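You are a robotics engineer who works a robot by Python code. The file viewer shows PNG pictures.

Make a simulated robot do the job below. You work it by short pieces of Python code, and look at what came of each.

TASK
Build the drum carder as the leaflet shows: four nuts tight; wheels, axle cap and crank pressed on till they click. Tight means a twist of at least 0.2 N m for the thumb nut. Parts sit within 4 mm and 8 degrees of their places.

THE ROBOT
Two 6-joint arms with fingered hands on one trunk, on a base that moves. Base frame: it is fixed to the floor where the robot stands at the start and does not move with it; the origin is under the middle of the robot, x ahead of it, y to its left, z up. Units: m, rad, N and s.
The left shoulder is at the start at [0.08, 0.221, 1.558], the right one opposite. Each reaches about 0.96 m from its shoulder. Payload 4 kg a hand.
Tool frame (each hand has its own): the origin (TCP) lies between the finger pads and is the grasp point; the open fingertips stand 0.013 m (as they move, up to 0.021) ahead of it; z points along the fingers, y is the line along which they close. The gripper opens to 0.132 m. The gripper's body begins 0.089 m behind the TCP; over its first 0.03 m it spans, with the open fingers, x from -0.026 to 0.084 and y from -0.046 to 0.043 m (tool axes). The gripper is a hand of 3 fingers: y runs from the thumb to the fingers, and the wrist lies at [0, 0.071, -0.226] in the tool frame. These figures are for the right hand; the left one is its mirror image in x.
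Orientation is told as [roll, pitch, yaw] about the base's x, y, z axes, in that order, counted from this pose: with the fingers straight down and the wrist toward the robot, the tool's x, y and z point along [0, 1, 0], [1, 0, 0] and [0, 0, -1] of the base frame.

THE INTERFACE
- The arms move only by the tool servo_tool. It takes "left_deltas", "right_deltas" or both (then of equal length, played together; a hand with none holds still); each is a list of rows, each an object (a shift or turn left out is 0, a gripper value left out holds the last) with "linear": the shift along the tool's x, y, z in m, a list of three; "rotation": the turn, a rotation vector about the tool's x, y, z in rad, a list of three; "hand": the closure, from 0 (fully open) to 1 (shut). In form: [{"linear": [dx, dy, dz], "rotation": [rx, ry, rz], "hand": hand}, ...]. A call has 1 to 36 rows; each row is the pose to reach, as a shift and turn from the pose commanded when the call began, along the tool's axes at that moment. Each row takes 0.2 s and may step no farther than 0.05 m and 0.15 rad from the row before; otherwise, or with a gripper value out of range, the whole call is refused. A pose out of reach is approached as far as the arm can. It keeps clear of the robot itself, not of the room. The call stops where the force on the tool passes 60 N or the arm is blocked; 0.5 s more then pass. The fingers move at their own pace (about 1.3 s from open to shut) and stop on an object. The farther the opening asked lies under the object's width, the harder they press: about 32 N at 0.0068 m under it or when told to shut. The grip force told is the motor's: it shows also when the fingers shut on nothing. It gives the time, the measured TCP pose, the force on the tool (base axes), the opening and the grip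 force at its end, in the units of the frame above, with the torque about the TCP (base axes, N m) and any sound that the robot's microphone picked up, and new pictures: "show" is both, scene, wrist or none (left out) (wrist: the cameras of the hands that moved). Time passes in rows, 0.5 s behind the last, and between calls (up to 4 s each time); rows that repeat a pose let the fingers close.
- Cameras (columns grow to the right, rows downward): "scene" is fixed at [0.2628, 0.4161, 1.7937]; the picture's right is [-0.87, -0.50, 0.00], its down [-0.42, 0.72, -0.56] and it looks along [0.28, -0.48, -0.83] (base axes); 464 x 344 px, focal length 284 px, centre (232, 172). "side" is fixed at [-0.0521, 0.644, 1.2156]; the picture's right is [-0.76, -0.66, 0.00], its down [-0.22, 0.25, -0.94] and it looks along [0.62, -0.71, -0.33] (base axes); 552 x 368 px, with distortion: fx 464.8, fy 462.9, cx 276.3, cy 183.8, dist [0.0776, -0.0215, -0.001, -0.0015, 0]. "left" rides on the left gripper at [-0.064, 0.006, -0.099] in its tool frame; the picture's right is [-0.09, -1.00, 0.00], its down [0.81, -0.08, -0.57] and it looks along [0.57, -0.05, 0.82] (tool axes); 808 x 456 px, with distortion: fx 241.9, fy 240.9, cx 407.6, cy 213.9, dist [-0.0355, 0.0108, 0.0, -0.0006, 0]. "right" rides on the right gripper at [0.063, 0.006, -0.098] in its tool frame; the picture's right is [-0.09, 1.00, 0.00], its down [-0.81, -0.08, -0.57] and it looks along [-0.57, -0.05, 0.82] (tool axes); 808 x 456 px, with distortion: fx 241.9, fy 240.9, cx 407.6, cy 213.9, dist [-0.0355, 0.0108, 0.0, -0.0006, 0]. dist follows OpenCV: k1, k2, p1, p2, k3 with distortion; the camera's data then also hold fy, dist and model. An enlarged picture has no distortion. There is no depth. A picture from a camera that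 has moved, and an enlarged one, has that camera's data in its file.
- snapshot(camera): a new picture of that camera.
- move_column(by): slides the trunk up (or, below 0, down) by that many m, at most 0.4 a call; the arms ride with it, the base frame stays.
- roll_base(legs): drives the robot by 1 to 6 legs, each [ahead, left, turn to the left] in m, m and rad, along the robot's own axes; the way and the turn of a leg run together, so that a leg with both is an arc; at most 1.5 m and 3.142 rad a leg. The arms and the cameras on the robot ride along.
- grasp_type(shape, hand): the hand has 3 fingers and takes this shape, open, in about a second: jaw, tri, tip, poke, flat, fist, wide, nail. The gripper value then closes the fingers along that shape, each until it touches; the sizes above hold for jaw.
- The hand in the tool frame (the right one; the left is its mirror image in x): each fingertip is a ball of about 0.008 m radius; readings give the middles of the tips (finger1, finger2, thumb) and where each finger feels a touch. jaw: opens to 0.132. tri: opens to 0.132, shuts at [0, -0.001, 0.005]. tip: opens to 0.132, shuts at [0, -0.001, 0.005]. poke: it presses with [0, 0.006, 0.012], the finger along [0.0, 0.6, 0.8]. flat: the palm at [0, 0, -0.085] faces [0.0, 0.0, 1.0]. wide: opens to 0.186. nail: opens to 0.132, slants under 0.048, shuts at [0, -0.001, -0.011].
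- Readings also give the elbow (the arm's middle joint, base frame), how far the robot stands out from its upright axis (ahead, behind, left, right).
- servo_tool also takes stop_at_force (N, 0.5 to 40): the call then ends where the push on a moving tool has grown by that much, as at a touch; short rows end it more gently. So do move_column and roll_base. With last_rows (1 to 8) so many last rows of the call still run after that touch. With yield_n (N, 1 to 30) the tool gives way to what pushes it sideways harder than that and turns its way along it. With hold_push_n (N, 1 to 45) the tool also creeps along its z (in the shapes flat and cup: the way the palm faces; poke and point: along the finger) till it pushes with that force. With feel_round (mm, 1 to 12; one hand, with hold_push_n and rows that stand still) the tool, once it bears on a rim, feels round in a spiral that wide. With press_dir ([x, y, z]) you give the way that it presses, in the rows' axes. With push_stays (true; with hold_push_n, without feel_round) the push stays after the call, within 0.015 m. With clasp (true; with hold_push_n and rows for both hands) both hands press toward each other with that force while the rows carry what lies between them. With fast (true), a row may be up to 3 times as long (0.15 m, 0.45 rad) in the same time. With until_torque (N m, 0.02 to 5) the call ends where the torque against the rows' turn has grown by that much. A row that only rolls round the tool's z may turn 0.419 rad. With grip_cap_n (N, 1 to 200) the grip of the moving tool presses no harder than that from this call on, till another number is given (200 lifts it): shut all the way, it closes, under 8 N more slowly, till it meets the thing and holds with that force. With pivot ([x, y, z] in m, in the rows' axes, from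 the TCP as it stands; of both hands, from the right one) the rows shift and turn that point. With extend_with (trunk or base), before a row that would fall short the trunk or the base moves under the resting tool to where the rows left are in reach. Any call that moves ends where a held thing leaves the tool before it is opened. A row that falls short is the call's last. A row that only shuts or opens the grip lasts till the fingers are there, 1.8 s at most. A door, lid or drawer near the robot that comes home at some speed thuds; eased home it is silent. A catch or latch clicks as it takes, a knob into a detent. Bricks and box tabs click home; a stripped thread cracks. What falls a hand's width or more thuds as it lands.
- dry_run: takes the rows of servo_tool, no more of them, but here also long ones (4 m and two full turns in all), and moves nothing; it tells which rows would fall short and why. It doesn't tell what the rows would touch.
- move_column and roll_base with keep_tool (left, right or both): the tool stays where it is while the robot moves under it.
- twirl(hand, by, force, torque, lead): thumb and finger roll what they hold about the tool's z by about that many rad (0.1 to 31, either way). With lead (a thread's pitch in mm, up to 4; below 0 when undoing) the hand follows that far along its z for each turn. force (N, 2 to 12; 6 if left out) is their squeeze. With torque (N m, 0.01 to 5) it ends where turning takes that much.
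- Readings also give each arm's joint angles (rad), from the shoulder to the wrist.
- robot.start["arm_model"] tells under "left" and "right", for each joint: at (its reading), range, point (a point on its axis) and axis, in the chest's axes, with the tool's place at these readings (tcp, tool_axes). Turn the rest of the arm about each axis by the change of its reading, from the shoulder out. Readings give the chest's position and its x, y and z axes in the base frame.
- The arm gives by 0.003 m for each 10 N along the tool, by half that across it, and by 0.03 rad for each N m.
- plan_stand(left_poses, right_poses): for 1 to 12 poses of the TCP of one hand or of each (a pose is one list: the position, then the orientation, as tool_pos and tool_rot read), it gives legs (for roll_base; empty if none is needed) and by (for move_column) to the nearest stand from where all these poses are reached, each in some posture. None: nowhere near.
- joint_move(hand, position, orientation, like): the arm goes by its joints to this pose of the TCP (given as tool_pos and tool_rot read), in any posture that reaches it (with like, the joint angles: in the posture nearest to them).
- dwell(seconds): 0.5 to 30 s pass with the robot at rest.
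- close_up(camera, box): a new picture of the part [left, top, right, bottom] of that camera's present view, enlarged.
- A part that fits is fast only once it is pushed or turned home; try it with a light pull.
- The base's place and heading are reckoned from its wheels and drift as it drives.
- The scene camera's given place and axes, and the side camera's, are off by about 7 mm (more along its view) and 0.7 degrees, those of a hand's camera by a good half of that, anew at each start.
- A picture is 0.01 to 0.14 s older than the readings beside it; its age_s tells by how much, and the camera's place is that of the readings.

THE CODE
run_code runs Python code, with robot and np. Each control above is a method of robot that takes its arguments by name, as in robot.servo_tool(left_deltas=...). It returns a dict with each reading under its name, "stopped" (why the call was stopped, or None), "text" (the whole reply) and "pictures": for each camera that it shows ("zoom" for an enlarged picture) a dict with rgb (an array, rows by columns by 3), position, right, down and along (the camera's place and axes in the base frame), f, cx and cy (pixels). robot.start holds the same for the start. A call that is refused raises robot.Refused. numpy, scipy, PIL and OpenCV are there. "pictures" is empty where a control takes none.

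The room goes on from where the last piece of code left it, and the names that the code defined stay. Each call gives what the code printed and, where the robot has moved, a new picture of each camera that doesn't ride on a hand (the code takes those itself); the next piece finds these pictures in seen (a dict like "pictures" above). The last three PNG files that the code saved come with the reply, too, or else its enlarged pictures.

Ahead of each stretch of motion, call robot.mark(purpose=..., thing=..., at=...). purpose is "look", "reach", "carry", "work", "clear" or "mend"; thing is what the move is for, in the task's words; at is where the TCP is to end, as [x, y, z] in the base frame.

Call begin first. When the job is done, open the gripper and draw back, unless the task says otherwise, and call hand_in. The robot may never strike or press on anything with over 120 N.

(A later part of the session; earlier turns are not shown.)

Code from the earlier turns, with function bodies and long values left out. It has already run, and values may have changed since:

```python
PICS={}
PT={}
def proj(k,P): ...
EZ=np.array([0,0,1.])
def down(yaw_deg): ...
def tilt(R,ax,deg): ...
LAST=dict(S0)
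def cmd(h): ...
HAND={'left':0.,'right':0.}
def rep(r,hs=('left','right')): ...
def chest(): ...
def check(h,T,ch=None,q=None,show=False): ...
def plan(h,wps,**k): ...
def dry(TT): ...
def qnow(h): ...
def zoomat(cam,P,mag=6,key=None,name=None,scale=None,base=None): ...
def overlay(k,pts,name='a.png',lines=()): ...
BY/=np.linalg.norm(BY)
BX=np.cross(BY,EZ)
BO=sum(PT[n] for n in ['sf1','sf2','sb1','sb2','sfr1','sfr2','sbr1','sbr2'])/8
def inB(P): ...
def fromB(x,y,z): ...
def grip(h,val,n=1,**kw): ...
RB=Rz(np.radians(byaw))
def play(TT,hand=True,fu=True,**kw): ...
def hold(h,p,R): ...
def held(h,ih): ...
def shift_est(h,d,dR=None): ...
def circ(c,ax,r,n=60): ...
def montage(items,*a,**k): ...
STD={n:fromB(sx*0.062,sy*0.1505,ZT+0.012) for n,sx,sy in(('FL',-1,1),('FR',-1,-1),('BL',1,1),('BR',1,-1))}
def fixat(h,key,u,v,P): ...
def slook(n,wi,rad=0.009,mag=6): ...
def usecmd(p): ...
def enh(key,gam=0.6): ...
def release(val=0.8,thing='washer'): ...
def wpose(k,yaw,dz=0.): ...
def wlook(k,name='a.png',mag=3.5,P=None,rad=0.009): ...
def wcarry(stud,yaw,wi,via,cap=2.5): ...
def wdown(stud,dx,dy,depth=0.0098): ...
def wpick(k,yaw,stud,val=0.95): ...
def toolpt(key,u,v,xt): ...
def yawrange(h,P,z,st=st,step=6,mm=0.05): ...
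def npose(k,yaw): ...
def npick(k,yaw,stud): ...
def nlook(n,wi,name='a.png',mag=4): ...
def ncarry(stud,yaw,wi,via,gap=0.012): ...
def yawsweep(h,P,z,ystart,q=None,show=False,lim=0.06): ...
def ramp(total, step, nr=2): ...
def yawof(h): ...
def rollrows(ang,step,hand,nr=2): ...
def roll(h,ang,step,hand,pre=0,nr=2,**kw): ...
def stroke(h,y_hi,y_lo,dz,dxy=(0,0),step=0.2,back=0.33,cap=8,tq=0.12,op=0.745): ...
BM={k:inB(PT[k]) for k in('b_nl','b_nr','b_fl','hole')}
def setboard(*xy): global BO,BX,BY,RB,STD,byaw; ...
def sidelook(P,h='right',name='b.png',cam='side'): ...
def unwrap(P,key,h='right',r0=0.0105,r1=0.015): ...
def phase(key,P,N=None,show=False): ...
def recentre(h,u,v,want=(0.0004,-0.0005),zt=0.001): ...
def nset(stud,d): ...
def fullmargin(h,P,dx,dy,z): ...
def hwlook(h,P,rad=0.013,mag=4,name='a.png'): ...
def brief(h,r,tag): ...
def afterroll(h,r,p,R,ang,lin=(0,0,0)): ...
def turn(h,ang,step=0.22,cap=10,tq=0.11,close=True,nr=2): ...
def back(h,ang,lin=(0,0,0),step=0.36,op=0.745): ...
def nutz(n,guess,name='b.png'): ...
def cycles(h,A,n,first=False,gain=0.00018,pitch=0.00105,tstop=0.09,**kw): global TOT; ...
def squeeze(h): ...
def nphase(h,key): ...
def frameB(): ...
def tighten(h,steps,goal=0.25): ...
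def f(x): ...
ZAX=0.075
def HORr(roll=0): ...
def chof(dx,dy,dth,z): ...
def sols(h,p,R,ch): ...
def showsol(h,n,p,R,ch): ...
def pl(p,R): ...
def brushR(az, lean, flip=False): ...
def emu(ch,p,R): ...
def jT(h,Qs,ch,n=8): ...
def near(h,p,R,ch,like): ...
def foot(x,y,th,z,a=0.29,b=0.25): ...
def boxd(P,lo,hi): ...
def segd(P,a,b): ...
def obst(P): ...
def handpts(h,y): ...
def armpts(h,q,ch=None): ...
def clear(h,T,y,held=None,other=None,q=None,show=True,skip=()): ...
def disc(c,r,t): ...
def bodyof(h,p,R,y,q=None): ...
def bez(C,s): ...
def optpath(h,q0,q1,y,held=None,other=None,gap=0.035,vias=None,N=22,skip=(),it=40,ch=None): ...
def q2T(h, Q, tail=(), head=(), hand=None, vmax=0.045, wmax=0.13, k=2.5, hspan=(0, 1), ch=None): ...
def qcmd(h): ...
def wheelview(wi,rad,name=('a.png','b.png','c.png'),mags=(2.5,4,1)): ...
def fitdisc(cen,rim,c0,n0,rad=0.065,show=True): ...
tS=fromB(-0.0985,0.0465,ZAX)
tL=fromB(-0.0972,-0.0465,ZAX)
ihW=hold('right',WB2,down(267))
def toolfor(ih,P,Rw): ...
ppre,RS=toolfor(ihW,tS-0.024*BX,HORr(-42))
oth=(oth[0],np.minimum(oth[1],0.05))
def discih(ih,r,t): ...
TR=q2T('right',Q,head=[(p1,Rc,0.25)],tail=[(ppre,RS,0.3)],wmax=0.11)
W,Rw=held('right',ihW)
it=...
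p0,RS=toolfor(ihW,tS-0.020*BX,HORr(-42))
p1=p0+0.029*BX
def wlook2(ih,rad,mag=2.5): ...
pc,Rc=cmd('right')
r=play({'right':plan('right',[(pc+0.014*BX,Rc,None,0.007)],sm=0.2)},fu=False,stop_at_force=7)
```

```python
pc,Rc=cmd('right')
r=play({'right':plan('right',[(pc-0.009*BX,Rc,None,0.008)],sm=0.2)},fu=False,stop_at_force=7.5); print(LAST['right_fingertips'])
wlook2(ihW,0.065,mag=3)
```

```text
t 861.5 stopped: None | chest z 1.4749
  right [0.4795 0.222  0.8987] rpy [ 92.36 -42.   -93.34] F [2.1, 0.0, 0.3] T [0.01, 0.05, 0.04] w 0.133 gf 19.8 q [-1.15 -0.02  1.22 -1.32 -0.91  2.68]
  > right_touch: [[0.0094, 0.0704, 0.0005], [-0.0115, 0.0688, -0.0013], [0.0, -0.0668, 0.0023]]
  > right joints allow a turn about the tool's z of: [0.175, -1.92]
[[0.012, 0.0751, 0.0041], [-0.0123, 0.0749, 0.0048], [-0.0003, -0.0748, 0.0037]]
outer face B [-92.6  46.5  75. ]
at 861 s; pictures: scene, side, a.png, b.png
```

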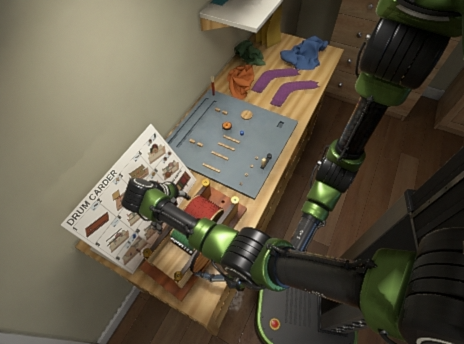

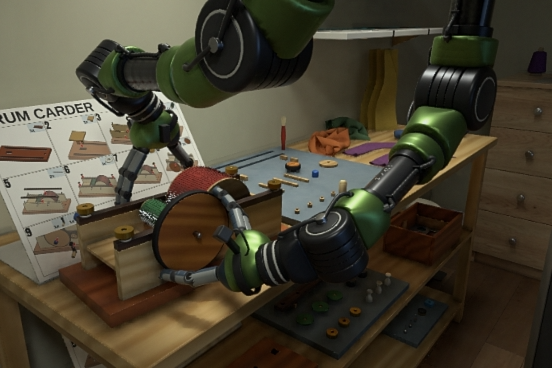

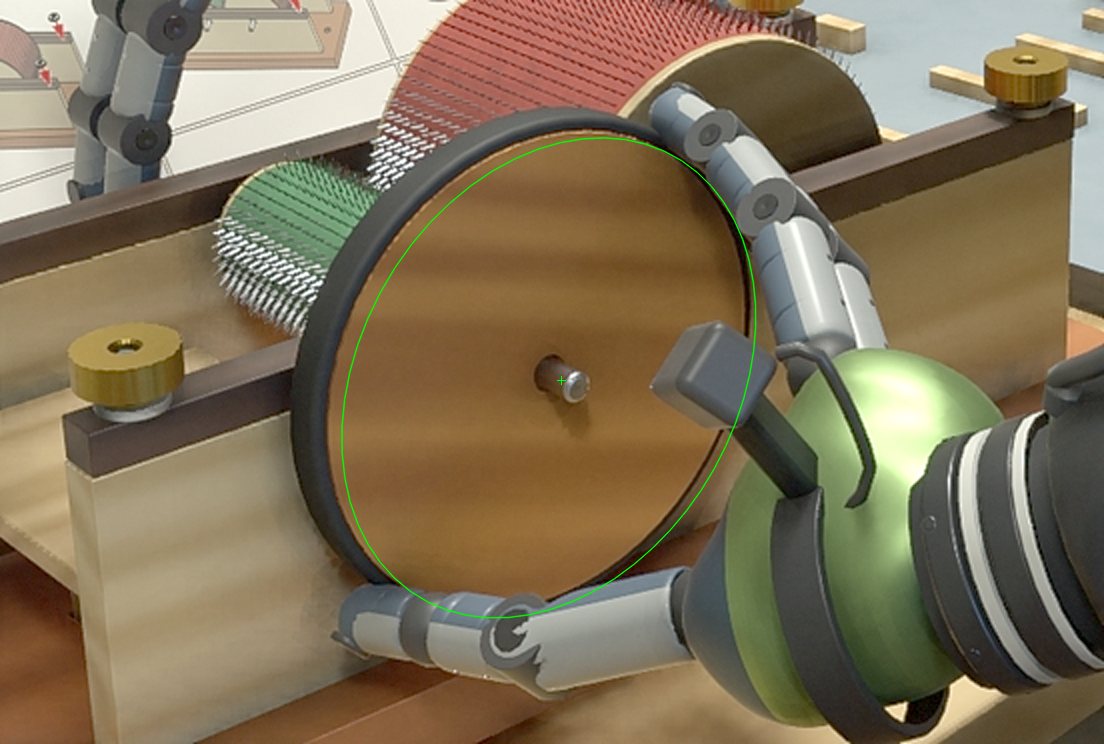

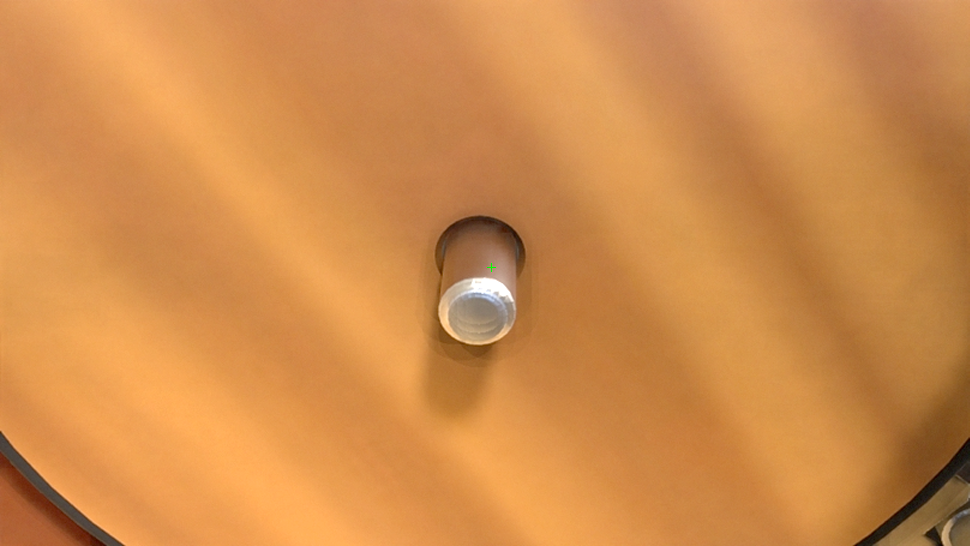

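```python
_obst=obst; CYL={'bigw':(0.0465,-0.085,-0.071,0.069)}
def obst(P):
    o=_obst(P); B=(P-BO)@RB
    for k,(y,x0,x1,r) in CYL.items(): o[k]=np.hypot(np.maximum(np.hypot(B[:,1]-y,B[:,2]-ZAX)-r,0),np.maximum(np.maximum(x0-B[:,0],B[:,0]-x1),0))
    return o
SW=PT['smallwheel'].copy(); RSW=down(222); psw=SW+[0,0,0.001]
pc,Rc=cmd('right'); p1=pc-0.03*BX
q0=near('right',p1,Rc,chest(),qnow('right')); q1=near('right',psw+[0,0,0.06],RSW,chest(),[0.7,0.3,1.3,0.6,-1.3,1.9]); print(q0,q1)
v1=near('right',np.array([0.52,-0.04,1.0]),tilt(down(225),[1,0,0],10),chest(),[-0.26,-0.45,2.39,-0.03,-1.21,2.27]); v2=np.array([-1.12,-0.43,2.12,-0.72,-1.16,2.63])
Q=optpath('right',q0,q1,0.09,other=oth,vias=[v2,0.5*(v1+v2),v1,0.5*(v1+q1)])
HAND['right']=0.13
TR=[(pc,Rc,0.13)]+q2T('right',Q,head=[(p1,Rc,0.5)],hand=0.13); HAND['right']=1.0
check('right',TR,show=True); clear('right',TR[3:],0.09,other=oth); dry({'right':TR})
```

```text
[-1.2354 -0.0235  1.2188 -1.3067 -0.9832  2.7063] [ 0.8183  0.3441  1.3129  0.6513 -1.3983  1.9219]
 opt cost 0.0244 len 0.703 viol 0.001
    0 [0.4783 0.2223 0.8985] [-1.15 -0.03  1.22 -1.32 -0.9   2.68] 0.0 elbow [ 0.2303 -0.1278  1.0993]
    1 [0.4736 0.2227 0.8984] [-1.16 -0.03  1.22 -1.32 -0.91  2.68] 0.0 elbow [ 0.2299 -0.1276  1.0993]
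    2 [0.4611 0.2208 0.8998] [-1.2  -0.03  1.24 -1.3  -0.95  2.69] 0.0 elbow [ 0.2289 -0.1304  1.0991]
    3 [0.4459 0.2062 0.906 ] [-1.24 -0.08  1.33 -1.24 -1.01  2.68] 0.0 elbow [ 0.2283 -0.1473  1.0984]
    4 [0.4369 0.1793 0.9168] [-1.26 -0.16  1.5  -1.14 -1.06  2.66] 0.0 elbow [ 0.2298 -0.1781  1.099 ]
    5 [0.4327 0.1447 0.9318] [-1.26 -0.27  1.69 -1.02 -1.1   2.63] 0.0 elbow [ 0.2318 -0.217   1.1034]
    6 [0.4335 0.1092 0.9494] [-1.23 -0.37  1.89 -0.91 -1.12  2.61] 0.0 elbow [ 0.2306 -0.2547  1.1117]
    7 [0.4385 0.0745 0.9682] [-1.16 -0.46  2.06 -0.8  -1.12  2.58] 0.0 elbow [ 0.2221 -0.2868  1.1221]
    8 [0.4467 0.042  0.9857] [-1.05 -0.53  2.2  -0.68 -1.13  2.54] 0.0 elbow [ 0.2041 -0.3091  1.132 ]
    9 [0.4572 0.0123 0.999 ] [-0.91 -0.57  2.3  -0.56 -1.13  2.47] 0.0 elbow [ 0.1778 -0.3177  1.1389]
    10 [ 0.4702 -0.0144  1.0063] [-0.73 -0.58  2.37 -0.43 -1.14  2.4 ] 0.0 elbow [ 0.1483 -0.3105  1.1413]
    11 [ 0.4856 -0.0374  1.0073] [-0.55 -0.57  2.39 -0.3  -1.15  2.31] 0.0 elbow [ 0.1241 -0.2902  1.1392]
    12 [ 0.5054 -0.0607  1.0028] [-0.35 -0.53  2.39 -0.17 -1.17  2.22] 0.0 elbow [ 0.1089 -0.2588  1.1332]
    13 [ 0.5295 -0.0849  0.9937] [-0.15 -0.48  2.35 -0.04 -1.2   2.14] 0.0 elbow [ 0.1081 -0.2233  1.1246]
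    14 [ 0.5573 -0.1121  0.9816] [ 0.04 -0.4   2.29  0.08 -1.24  2.06] 0.0 elbow [ 0.1228 -0.1903  1.1151]
    15 [ 0.5866 -0.1426  0.9683] [ 0.22 -0.31  2.21  0.2  -1.28  2.  ] 0.0 elbow [ 0.1504 -0.1665  1.1067]
    16 [ 0.6153 -0.175   0.9551] [ 0.37 -0.21  2.1   0.31 -1.33  1.95] 0.0 elbow [ 0.1858 -0.1548  1.1007]
    17 [ 0.6429 -0.2085  0.9423] [ 0.51 -0.11  1.98  0.4  -1.37  1.93] 0.0 elbow [ 0.2256 -0.1549  1.0983]
    18 [ 0.67   -0.2427  0.9297] [ 0.62  0.01  1.83  0.49 -1.4   1.92] 0.0 elbow [ 0.268  -0.1657  1.1005]
    19 [ 0.6952 -0.2749  0.9182] [ 0.7   0.13  1.66  0.55 -1.42  1.92] 0.0 elbow [ 0.3084 -0.1837  1.1079]
    20 [ 0.7184 -0.3061  0.9081] [ 0.77  0.25  1.48  0.61 -1.41  1.92] 0.0 elbow [ 0.3458 -0.2062  1.1207]
    21 [ 0.7313 -0.3253  0.9029] [ 0.81  0.32  1.35  0.64 -1.4   1.92] 0.0 elbow [ 0.3673 -0.2217  1.1311]
    22 [ 0.7354 -0.3317  0.9011] [ 0.82  0.34  1.31  0.65 -1.4   1.92] 0.0 elbow [ 0.3741 -0.227   1.135 ]
 check right 23 rows; margin(row,joint) (np.float64(0.174), 11, 2) max dq 0.2 ik err 0.0 q end [ 0.82  0.34  1.31  0.65 -1.4   1.92]
 clear right {'bigw': (np.float64(0.026), 0, 8), 'board': (np.float64(0.029), 0, 8), 'drum': (np.float64(0.029), 7, 8), 'axles': (np.float64(0.031), 2, 8), 'nuts': (np.float64(0.033), 8, 8), 'table': (np.float64(0.035), 0, 9), 'frame': (np.float64(0.041), 10, 8)}
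 dry: every row is in reach
right fingertips at the last pose, as now bent (base frame): [[0.686, -0.388, 0.896], [0.67, -0.37, 0.895], [0.788, -0.279, 0.896]]
at 861 s; pictures: scene, side
```

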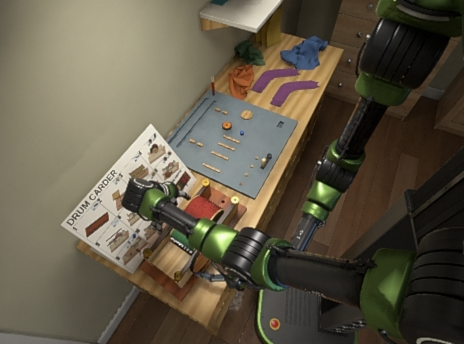

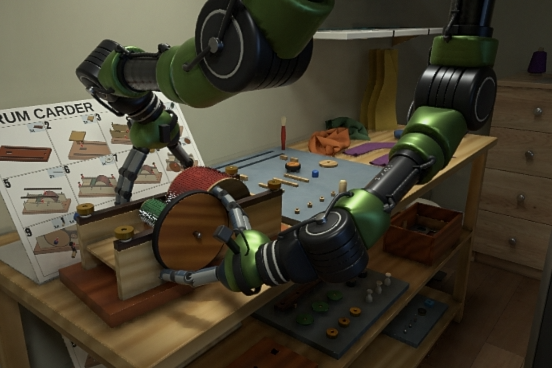

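```python
robot.mark(purpose='reach',thing='small wheel',at=[float(x) for x in psw])
r=play({'right':TR})
if not r['stopped']:
    r=robot.grasp_type(shape='jaw',hand='right'); rep(r,['right']); HAND['right']=0.0
    r=play({'right':plan('right',[(psw+[0,0,0.02],RSW,0.55)],v=0.1,sm=0.3)}); print(LAST['right_fingertips'])
    hwlook('right',SW,rad=0.0185,mag=3)
    zoomat('side',fromB(-0.085,0,ZAX),mag=3,key='sw',name='b.png',scale=2)
```

```text
t 868.0 stopped: None | chest z 1.4758
  right [ 0.7367 -0.3307  0.9   ] rpy [  -0.17   -0.06 -138.14] F [0.2, 0.3, 0.4] T [-0.02, 0.02, 0.04] w 0.1622 gf 0.0 q [ 0.82  0.34  1.33  0.65 -1.4   1.93]
  > right joints allow a turn about the tool's z of: [0.873, -1.222]
t 868.9 stopped: None | chest z 1.4758
  right [ 0.7367 -0.3306  0.9   ] rpy [  -0.17   -0.06 -138.14] F [-0.8, 0.2, 0.5] T [0.03, 0.01, 0.01] w 0.1313 gf 0.0 q [ 0.82  0.34  1.33  0.65 -1.4   1.93]
t 870.7 stopped: None | chest z 1.4758
  right [ 0.7355 -0.3319  0.8602] rpy [  -0.17   -0.06 -138.14] F [0.1, -1.1, 0.1] T [0.0, 0.01, 0.01] w 0.0563 gf 0.0 q [ 0.82  0.35  1.2   0.67 -1.31  1.85]
  > right joints allow a turn about the tool's z of: [0.873, -5.061]
[[0.0121, 0.0362, 0.0055], [-0.0122, 0.0369, 0.0047], [0.0007, -0.0375, 0.0042]]
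pred px [529.7 284.8]
at 871 s; pictures: scene, side, a.png, b.png
```

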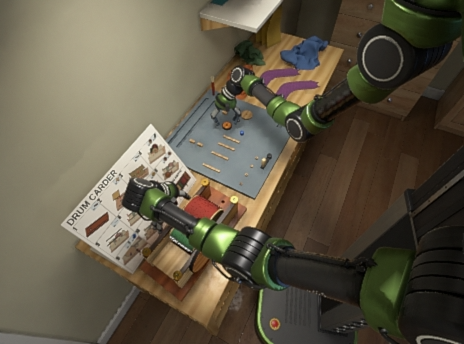

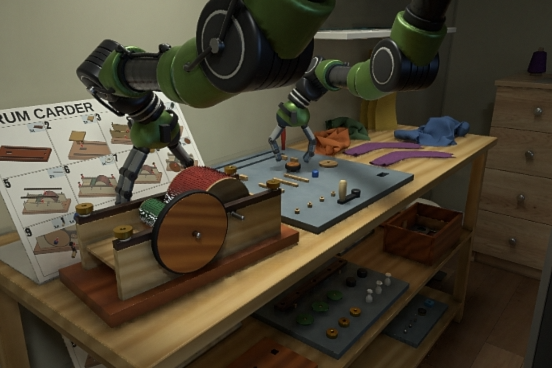

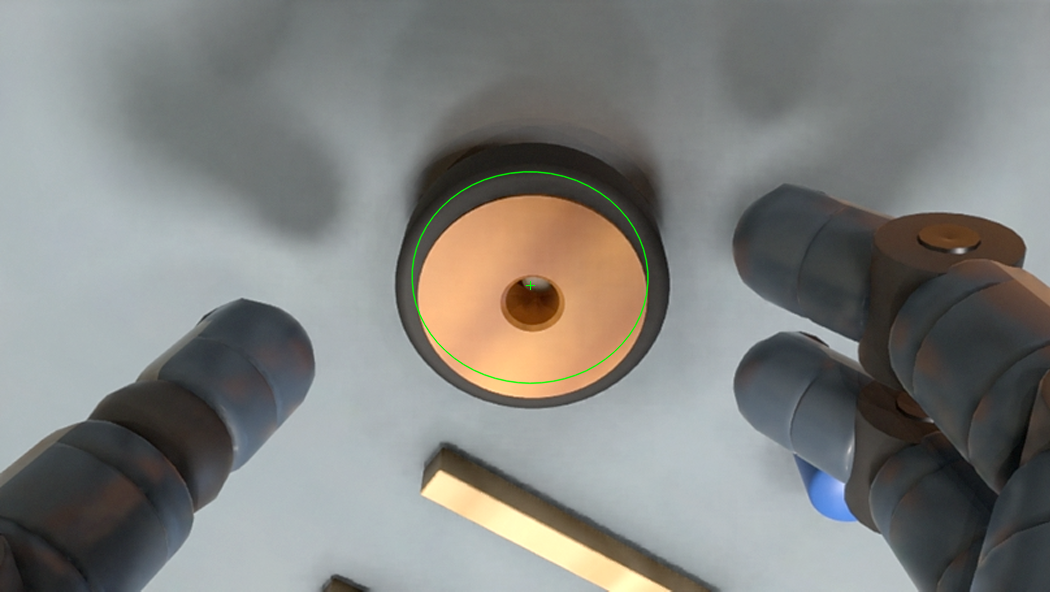

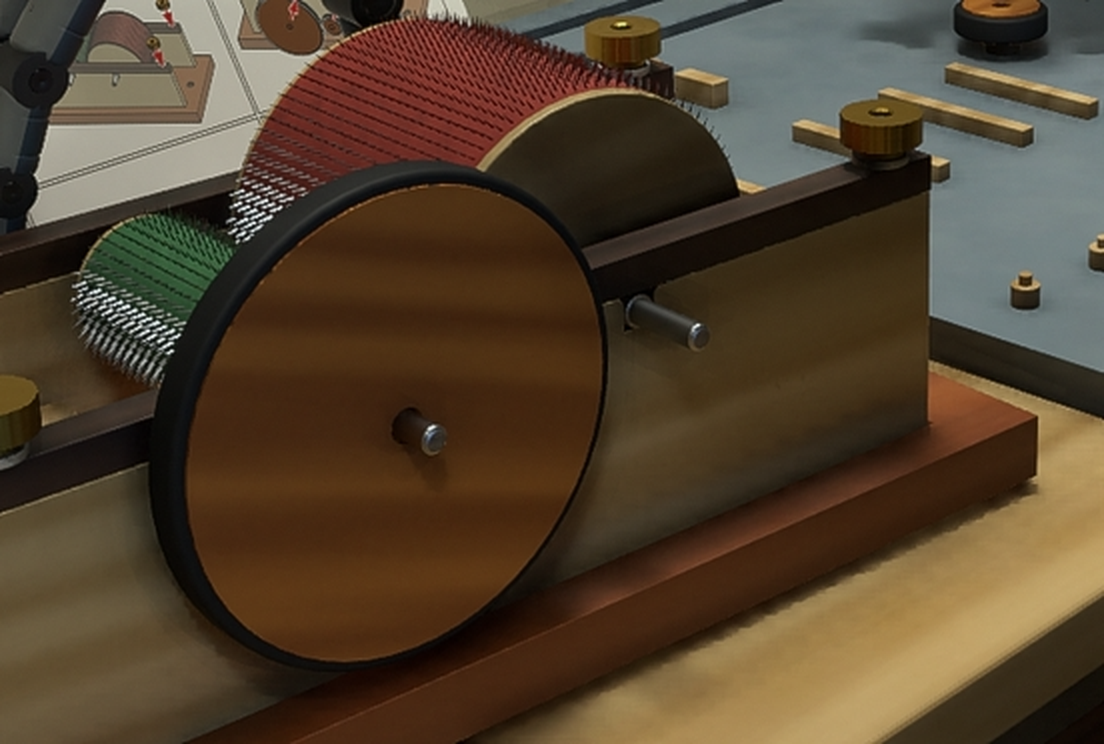

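```python
shift_est('right',[0,0,-0.0006]); usecmd(PICS['hw']); fixat('right','hw',532.5,303,SW)
p=SW+[0,0,0.0008]-RSW@np.array([0,0.0005,0])
r=play({'right':plan('right',[(p+[0,0,0.008],RSW,0.55),(p,RSW,0.56,0.03)],v=0.05,sm=0.3)},fu=False,stop_at_force=4)
if not r['stopped']:
    r=grip('right',1.0,n=3,grip_cap_n=15)
    ihS=hold('right',SW,RSW); pc,Rc=cmd('right')
    robot.mark(purpose='carry',thing='small wheel',at=[float(x) for x in tL])
    r=play({'right':plan('right',[(pc+[0,0,0.01],Rc,None,0.03),(pc+[0,0,0.03],Rc,None,0.08)],sm=0.3)},fu=False); print(LAST['right_fingertips'])
    W,Rw=held('right',ihS); hwlook('right',W,rad=0.018,mag=3); sidelook(W)
    overlay('sw',{'':W},'b.png',[circ(W,EZ,0.018)])
```

```text
shift est mm [ 2.1 -2.1  0. ]
t 872.3 stopped: None | chest z 1.4758
  right [ 0.7333 -0.3293  0.8414] rpy [  -0.17   -0.06 -138.14] F [-0.8, 0.0, -0.5] T [0.05, 0.01, 0.01] w 0.0586 gf 0.0 q [ 0.82  0.34  1.14  0.68 -1.26  1.82]
  > right joints allow a turn about the tool's z of: [0.873, -1.571]
t 874.0 stopped: None | chest z 1.4758
  right [ 0.7334 -0.3295  0.8415] rpy [  -0.17   -0.06 -138.14] F [-0.5, -0.1, 0.2] T [0.01, -0.02, 0.0] w 0.0381 gf 14.8 q [ 0.82  0.34  1.14  0.68 -1.26  1.82]
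  > left_mean force: [-0.15, -0.23, -0.02]
  > right_mean force: [-0.08, 0.08, -0.01]
  > right_touch: [[0.0092, 0.0217, 0.0048], [-0.0085, 0.0211, 0.005], [0.0008, -0.0197, 0.0026]]
  > right joints allow a turn about the tool's z of: [0.873, -1.571]
  tips [[0.012, 0.0276, 0.0052], [-0.0112, 0.0263, 0.0051], [0.0003, -0.0262, 0.0032]]
t 875.4 stopped: None | chest z 1.4758
  right [ 0.7335 -0.3295  0.8707] rpy [  -0.06   -0.06 -138.14] F [-0.9, -0.3, -0.7] T [-0.01, -0.06, 0.03] w 0.0382 gf 15.4 q [ 0.82  0.33  1.25  0.66 -1.34  1.88]
  > right_touch: [[0.0085, 0.0225, 0.004], [-0.0089, 0.0214, 0.0056], [0.0012, -0.0202, 0.0026]]
  > right joints allow a turn about the tool's z of: [0.873, -5.061]
[[0.012, 0.0276, 0.0052], [-0.0112, 0.0263, 0.0051], [0.0003, -0.0262, 0.0032]]
pred px [538.4 300.6]
side pred [553.1 368.8]
at 875 s; pictures: scene, side, a.png, b.png
```

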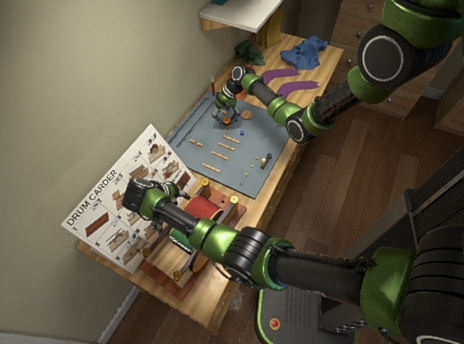

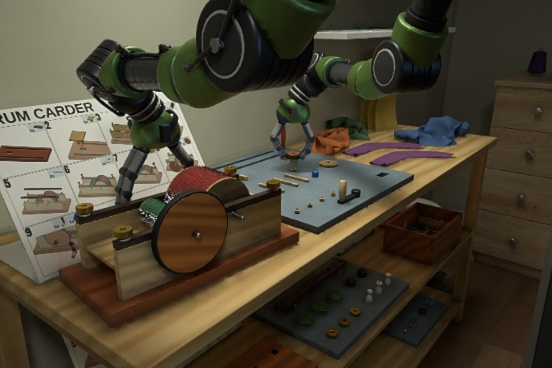

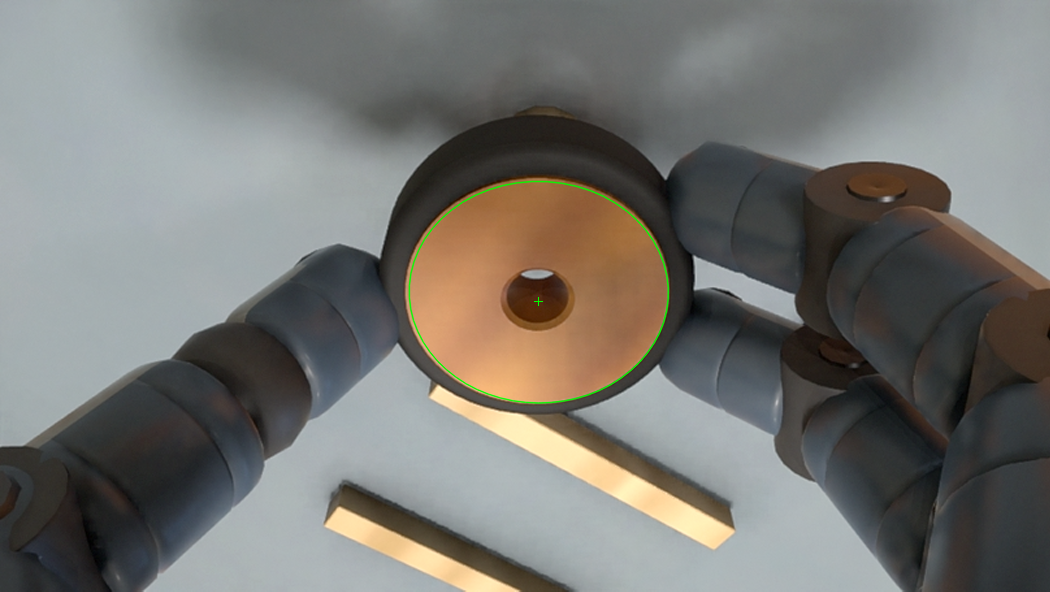

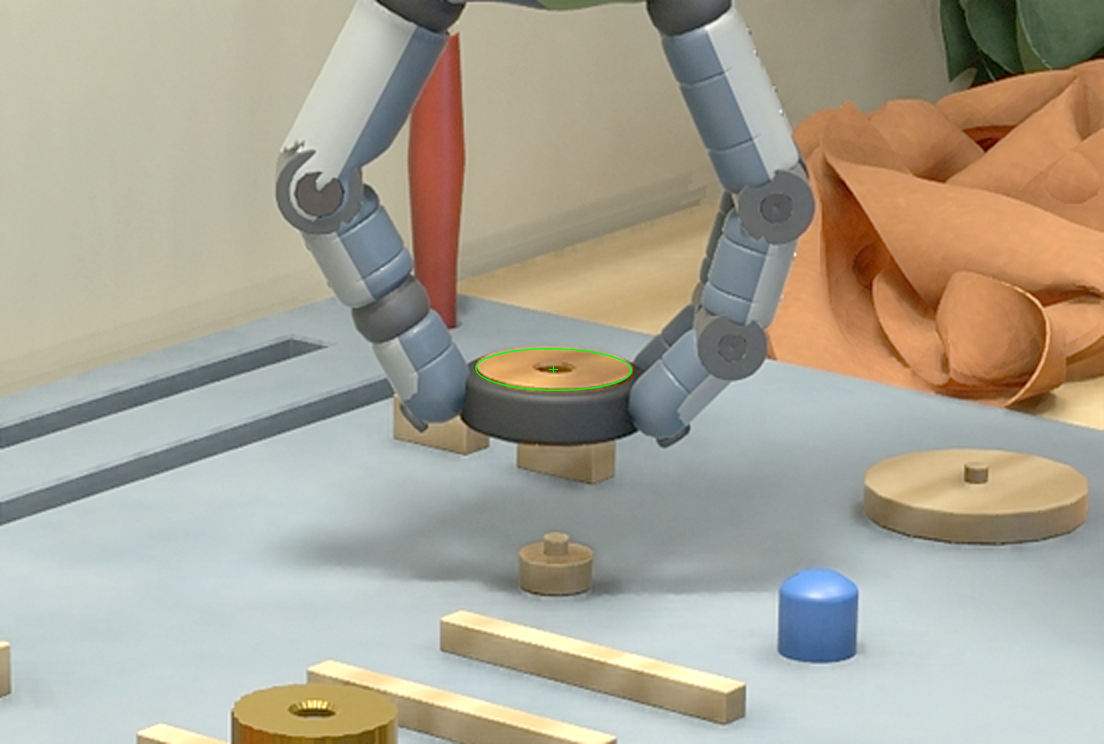

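```python
it=[('side',n,BO+RB@BM[n]) for n in('b_nl','b_nr','b_fl')]+[('scene',n,BO+RB@BM[n]) for n in('b_nl','b_nr','hole')]
it+=[('side','tS',tS),('side','tL',tL),('scene','tL',tL),('side','rL',fromB(-0.0697,-0.0465,ZAX)),('side','FL',STD['FL']+[0,0,0.0164]),('side','FR',STD['FR']+[0,0,0.0164])]
montage(it,'a.png',half=50)
ppre,RL=toolfor(ihS,tL-0.026*BX,HORr(-80)); hd=discih(ihS,0.0225,0.013)
q0=qcmd('right'); qL=near('right',ppre-0.012*BX,RL,chest(),[-1.15,-0.11,1.52,-0.88,-1.47,1.7]); print(q0,qL)
Q=optpath('right',q0,qL,0.028,held=hd,other=oth,vias=[0.5*(q0+v1),v1,0.5*(v1+v2),0.5*(v2+qL)])
TR=q2T('right',Q,tail=[(ppre,RL,0.4)]); check('right',TR,show=True); clear('right',TR,0.028,held=hd,other=oth); dry({'right':TR})
```

```text
[ 0.8171  0.3484  1.2179  0.6621 -1.3252  1.8658] [-1.3045 -0.1697  1.4587 -0.9017 -1.4087  2.0284]
 opt cost 0.023 len 0.594 viol 0.001
    0 [ 0.7313 -0.326   0.8712] [ 0.81  0.33  1.25  0.65 -1.33  1.86] 0.0 elbow [ 0.3702 -0.2231  1.1327]
    1 [ 0.7174 -0.3114  0.8719] [ 0.77  0.26  1.36  0.6  -1.35  1.85] 0.0 elbow [ 0.3509 -0.2089  1.123 ]
    2 [ 0.6955 -0.2914  0.8743] [ 0.72  0.16  1.5   0.54 -1.36  1.83] 0.0 elbow [ 0.3204 -0.1899  1.1116]
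    3 [ 0.6709 -0.2706  0.8775] [ 0.65  0.05  1.64  0.45 -1.36  1.8 ] 0.0 elbow [ 0.2852 -0.1725  1.1035]
    4 [ 0.6471 -0.2499  0.8812] [ 0.57 -0.04  1.75  0.37 -1.35  1.78] 0.0 elbow [ 0.2509 -0.1605  1.0996]
    5 [ 0.6212 -0.2264  0.8858] [ 0.47 -0.14  1.86  0.27 -1.32  1.78] 0.0 elbow [ 0.2144 -0.1542  1.0992]
    6 [ 0.5958 -0.2026  0.8906] [ 0.35 -0.23  1.94  0.18 -1.3   1.79] 0.0 elbow [ 0.181  -0.1562  1.1021]
    7 [ 0.5687 -0.1773  0.8955] [ 0.21 -0.32  2.    0.07 -1.27  1.83] 0.0 elbow [ 0.1502 -0.168   1.1076]
    8 [ 0.5437 -0.1543  0.8993] [ 0.05 -0.39  2.05 -0.03 -1.25  1.89] 0.0 elbow [ 0.1284 -0.1878  1.1141]
    9 [ 0.519  -0.1318  0.9019] [-0.12 -0.45  2.07 -0.14 -1.23  1.96] 0.0 elbow [ 0.1165 -0.215   1.1211]
    10 [ 0.4982 -0.1124  0.9026] [-0.3  -0.49  2.08 -0.23 -1.23  2.03] 0.0 elbow [ 0.1169 -0.2427  1.1267]
    11 [ 0.4797 -0.0933  0.9015] [-0.48 -0.51  2.07 -0.33 -1.24  2.12] 0.0 elbow [ 0.1287 -0.2686  1.1305]
    12 [ 0.4652 -0.0755  0.8991] [-0.65 -0.52  2.04 -0.41 -1.26  2.19] 0.0 elbow [ 0.1478 -0.2861  1.1316]
    13 [ 0.4529 -0.056   0.8957] [-0.82 -0.51  1.99 -0.49 -1.29  2.25] 0.0 elbow [ 0.1719 -0.2945  1.1301]
    14 [ 0.4434 -0.0357  0.8925] [-0.96 -0.48  1.93 -0.55 -1.33  2.28] 0.0 elbow [ 0.1941 -0.2926  1.1263]
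    15 [ 0.4348 -0.012   0.89  ] [-1.08 -0.44  1.86 -0.61 -1.37  2.3 ] 0.0 elbow [ 0.2134 -0.2814  1.1207]
    16 [0.428  0.0129 0.889 ] [-1.18 -0.39  1.79 -0.67 -1.41  2.29] 0.0 elbow [ 0.2258 -0.2644  1.1148]
    17 [0.4227 0.0414 0.8897] [-1.25 -0.33  1.7  -0.72 -1.44  2.25] 0.0 elbow [ 0.2327 -0.2426  1.109 ]
    18 [0.4205 0.0701 0.8918] [-1.29 -0.28  1.62 -0.77 -1.45  2.19] 0.0 elbow [ 0.2345 -0.2209  1.1046]
    19 [0.4225 0.1006 0.895 ] [-1.31 -0.22  1.54 -0.83 -1.44  2.11] 0.0 elbow [ 0.2336 -0.2002  1.1015]
    20 [0.4294 0.1213 0.8975] [-1.29 -0.19  1.49 -0.88 -1.41  2.05] 0.0 elbow [ 0.232  -0.1879  1.1003]
    21 [0.4363 0.1307 0.8987] [-1.27 -0.17  1.46 -0.91 -1.39  2.01] 0.0 elbow [ 0.2311 -0.1832  1.0999]
    22 [0.4395 0.131  0.8988] [-1.26 -0.17  1.46 -0.91 -1.38  2.  ] 0.0 elbow [ 0.2308 -0.1834  1.0999]
 check right 23 rows; margin(row,joint) (np.float64(0.485), 10, 2) max dq 0.18 ik err 0.0 q end [-1.26 -0.17  1.46 -0.91 -1.38  2.  ]
 clear right {'axles': (np.float64(0.023), 20, 18), 'bigw': (np.float64(0.025), 22, 64), 'frame': (np.float64(0.029), 15, 18), 'nuts': (np.float64(0.031), 10, 12), 'table': (np.float64(0.036), 22, 10), 'board': (np.float64(0.039), 14, 8), 'mat': (np.float64(0.039), 1, 46), 'crank': (np.float64(0.039), 8, 4), 'drum': (np.float64(0.058), 22, 38)}
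 dry: every row is in reach
right fingertips at the last pose, as now bent (base frame): [[0.439, 0.141, 0.928], [0.437, 0.118, 0.922], [0.437, 0.139, 0.873]]
at 875 s; pictures: scene, side, a.png
```

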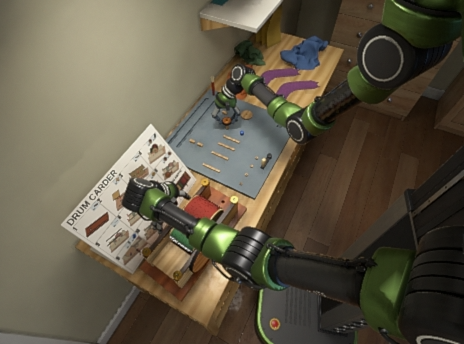

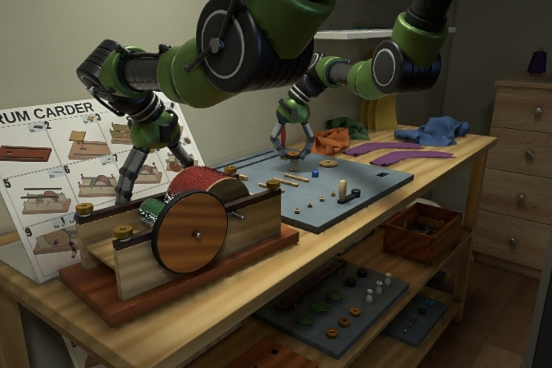

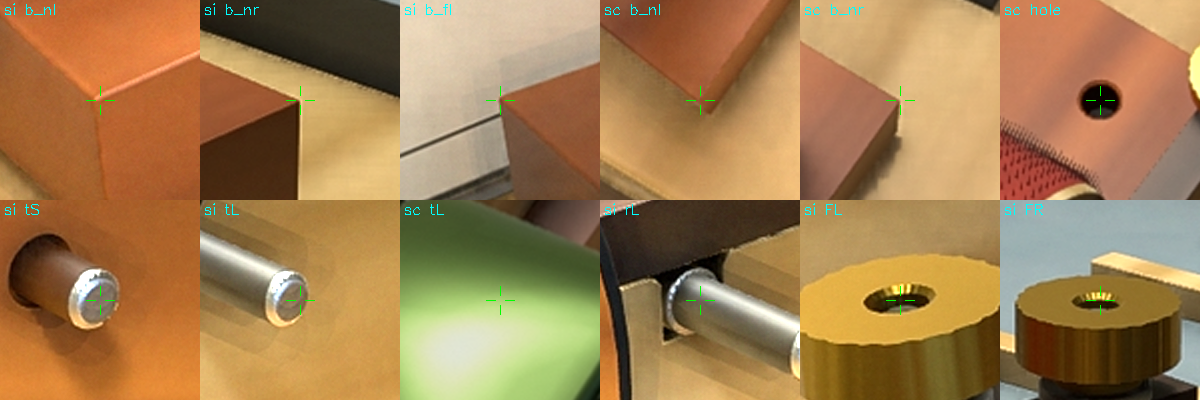

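```python
tL=fromB(-0.0964,-0.0457,ZAX)
ppre,RL=toolfor(ihS,tL-0.026*BX,HORr(-80))
TR=q2T('right',Q,tail=[(ppre,RL,0.4)])
robot.mark(purpose='carry',thing='small wheel',at=[float(x) for x in ppre])
r=play({'right':TR}); print(LAST['right_fingertips'])
def prelook(ih,tip,rad,t=0.013,ms=5,mh=2.2):
    W,Rw=held('right',ih); print('outer face B',(inB(W)*1000).round(1)); y=inB(tip)[1]
    z=zoomat('side',(W+tip)/2,mag=ms,key='sw',scale=2); enh('sw',0.6); overlay('sw',{'':W,'t':tip},'a.png',[circ(W,Rw[:,2],rad)]); print('side W',proj('sw',W).round(1),'tip',proj('sw',tip).round(1))
    z=zoomat('right',tip,mag=mh,key='hw',scale=1.5); usecmd(z); enh('hw',0.7); root=tip+0.0265*BX
    overlay('hw',{'':W,'t':tip,'r':root,'S':tS},'b.png',[circ(W,Rw[:,2],rad),circ(root,BX,0.005)]); print('hand W',proj('hw',W).round(1),'tip',proj('hw',tip).round(1),'root',proj('hw',root).round(1),'tS',proj('hw',tS).round(1))
prelook(ihS,tL,0.018)
```

```text
t 881.2 stopped: None | chest z 1.4763
  right [0.4388 0.1335 0.8996] rpy [ 88.64 -80.16 -92.82] F [0.5, -0.5, 0.8] T [-0.01, 0.0, -0.01] w 0.0382 gf 15.3 q [-1.27 -0.17  1.46 -0.9  -1.39  2.01]
  > right_touch: [[0.0089, 0.0225, 0.0057], [-0.0094, 0.0209, 0.0049], [-0.0003, -0.0202, 0.0033]]
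  > right joints allow a turn about the tool's z of: [0.873, -1.047]
[[0.012, 0.0276, 0.0052], [-0.0112, 0.0263, 0.0051], [0.0003, -0.0262, 0.0032]]
outer face B [-122.7  -45.4   75.1]
side W [603.1 395.2] tip [500.6 350.3]
hand W [606.8 407.8] tip [607.2 337.6] root [607.7 283.3] tS [ 415.3 -298.4]
at 881 s; pictures: scene, side, a.png, b.png
```

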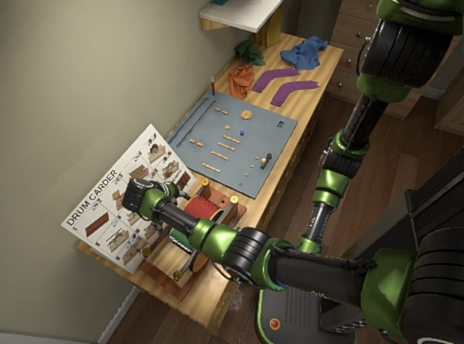

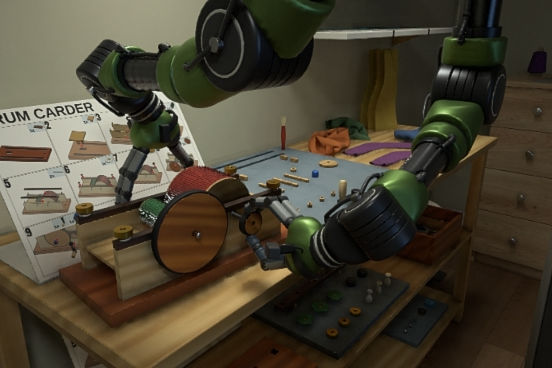

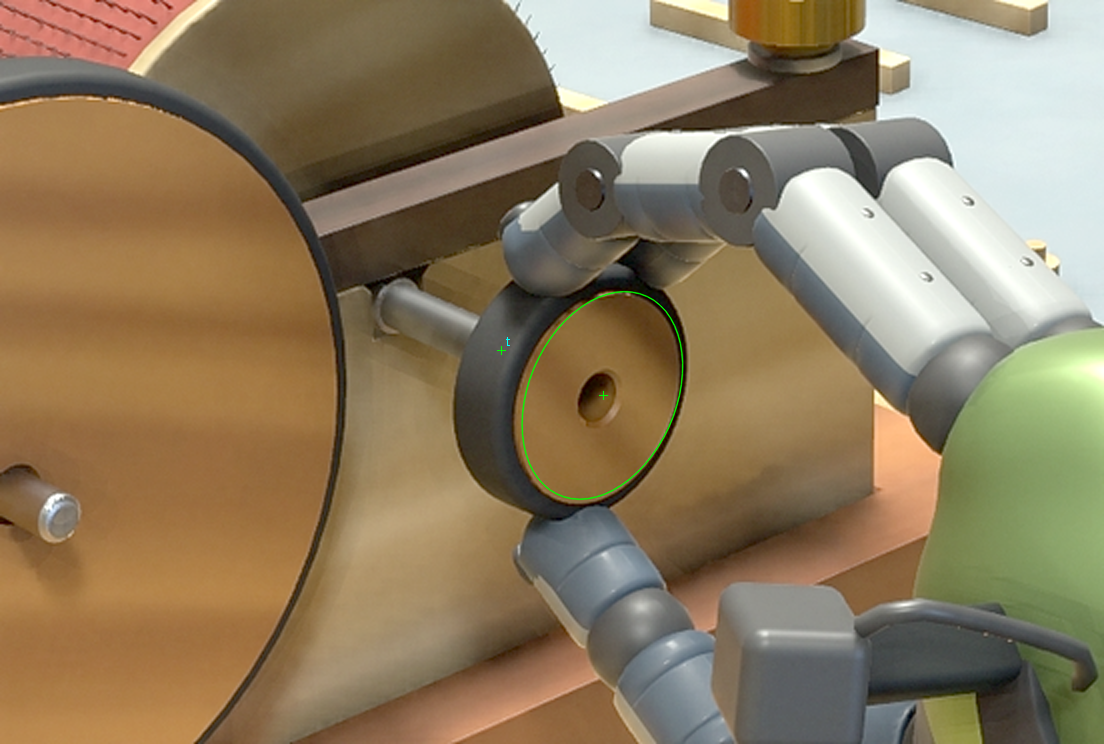

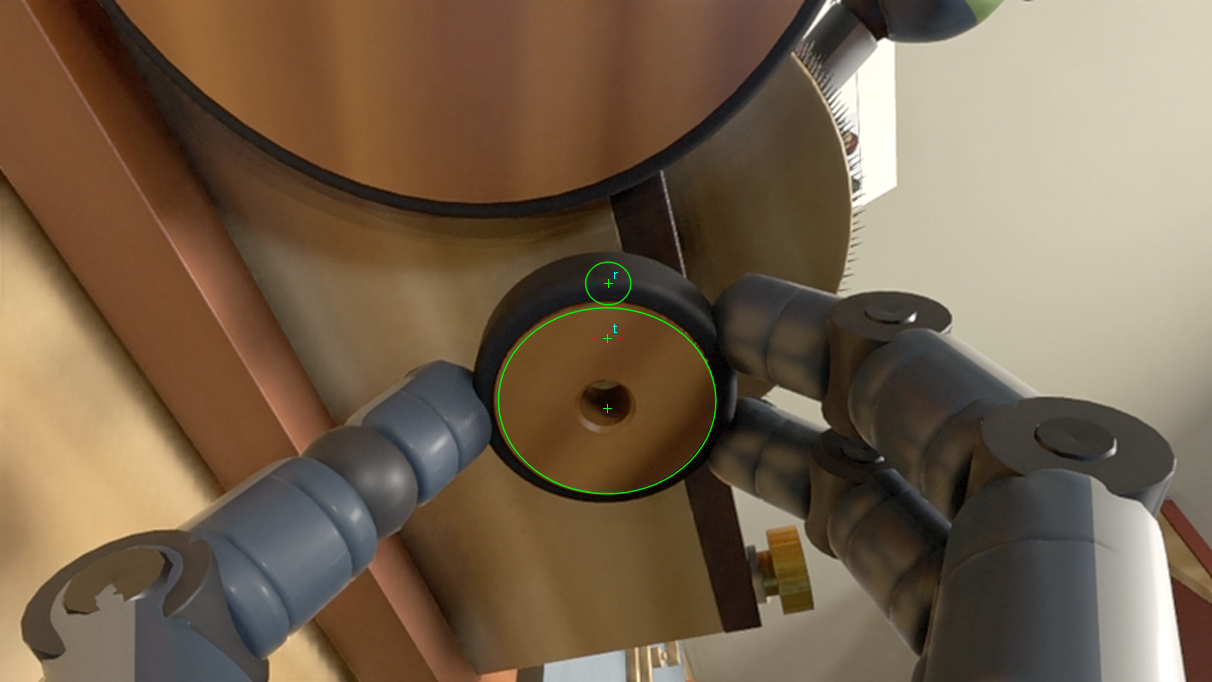

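```python
shift_est('right',0.001*BY-0.0001*EZ)
p0,RL=toolfor(ihS,tL-0.021*BX,HORr(-80)); p1=p0+0.029*BX; p2=p0+0.043*BX
robot.mark(purpose='work',thing='small wheel',at=[float(x) for x in p0+0.035*BX])
r=play({'right':plan('right',[(p0,RL,None,0.02),(p1,RL,None,0.018),(p2,RL,None,0.008)],sm=0.2)},fu=False,stop_at_force=7); print(LAST['right_fingertips'],LAST['left_force'])
wlook2(ihS,0.018,mag=5)
```

```text
t 885.4 stopped: None | chest z 1.4771
  right [0.4824 0.1291 0.9   ] rpy [ 89.9  -79.81 -93.97] F [-5.7, -0.9, -2.3] T [-0.02, 0.16, 0.01] w 0.0346 gf 14.6 q [-1.12 -0.18  1.46 -0.93 -1.27  1.92]
  > right_touch: [[0.0104, 0.021, 0.0037], [-0.0096, 0.0204, 0.004], [-0.0009, -0.0212, 0.0045]]
  > right joints allow a turn about the tool's z of: [0.873, -1.396]
[[0.0122, 0.0242, 0.0043], [-0.0126, 0.0217, 0.0048], [-0.0001, -0.0235, 0.0018]] [-0.2, -0.6, -0.8]
outer face B [-74.4 -45.7  75. ]
at 885 s; pictures: scene, side, a.png, b.png
```

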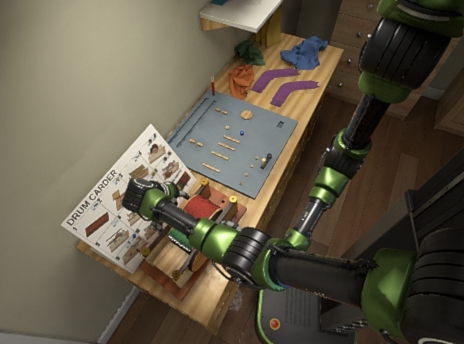

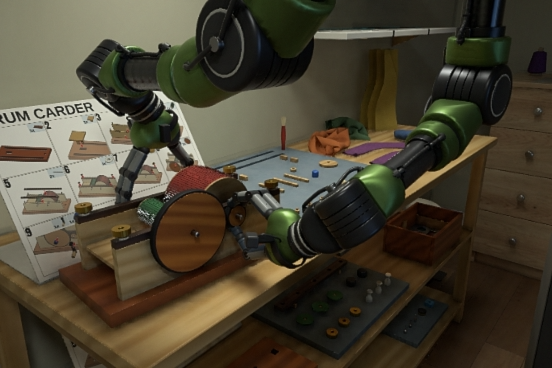

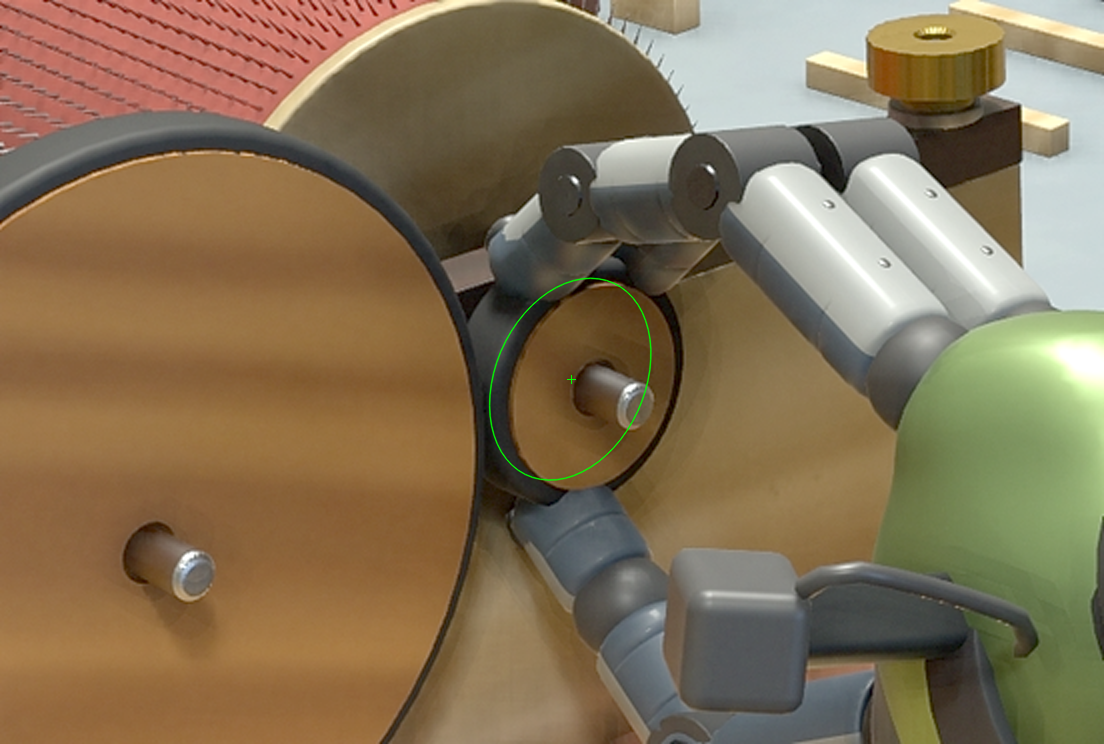

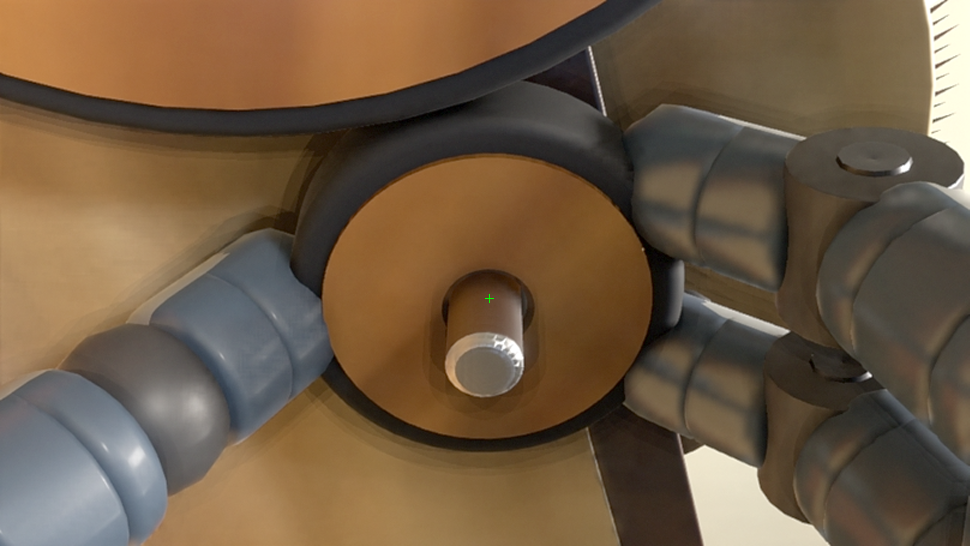

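```python
pc,Rc=cmd('right'); p=pc-0.0105*BX
robot.mark(purpose='work',thing='small wheel',at=[float(x) for x in p])
r=play({'right':[(pc-0.001*BX,Rc,0.59),(pc-0.004*BX,Rc,0.59),(pc-0.008*BX,Rc,0.59),(p,Rc,0.59),(p,Rc,0.59)]},fu=False); print(LAST['right_fingertips'])
wlook2(ihS,0.018,mag=5); W,Rw=held('right',ihS); print(proj('sw',W),proj('sw',W+0.001*BX)-proj('sw',W),proj('hw',W),proj('hw',W+0.001*BX)-proj('hw',W))
```

```text
t 886.6 stopped: None | chest z 1.4748
  right [0.4755 0.1298 0.8978] rpy [ 90.81 -79.87 -94.94] F [-0.5, 0.1, -0.7] T [0.02, 0.02, 0.01] w 0.0542 gf 0.0 q [-1.15 -0.18  1.46 -0.93 -1.29  1.94]
  > right joints allow a turn about the tool's z of: [0.873, -1.222]
[[0.0122, 0.0344, 0.0049], [-0.0106, 0.0353, 0.0053], [0.0008, -0.0357, 0.0036]]
outer face B [-84.9 -45.7  75. ]
[570.5579 381.3709] [-3.8049 -1.6581] [489.4928 283.199 ] [ 0.0363 -4.6511]
at 887 s; pictures: scene, side, a.png, b.png
```

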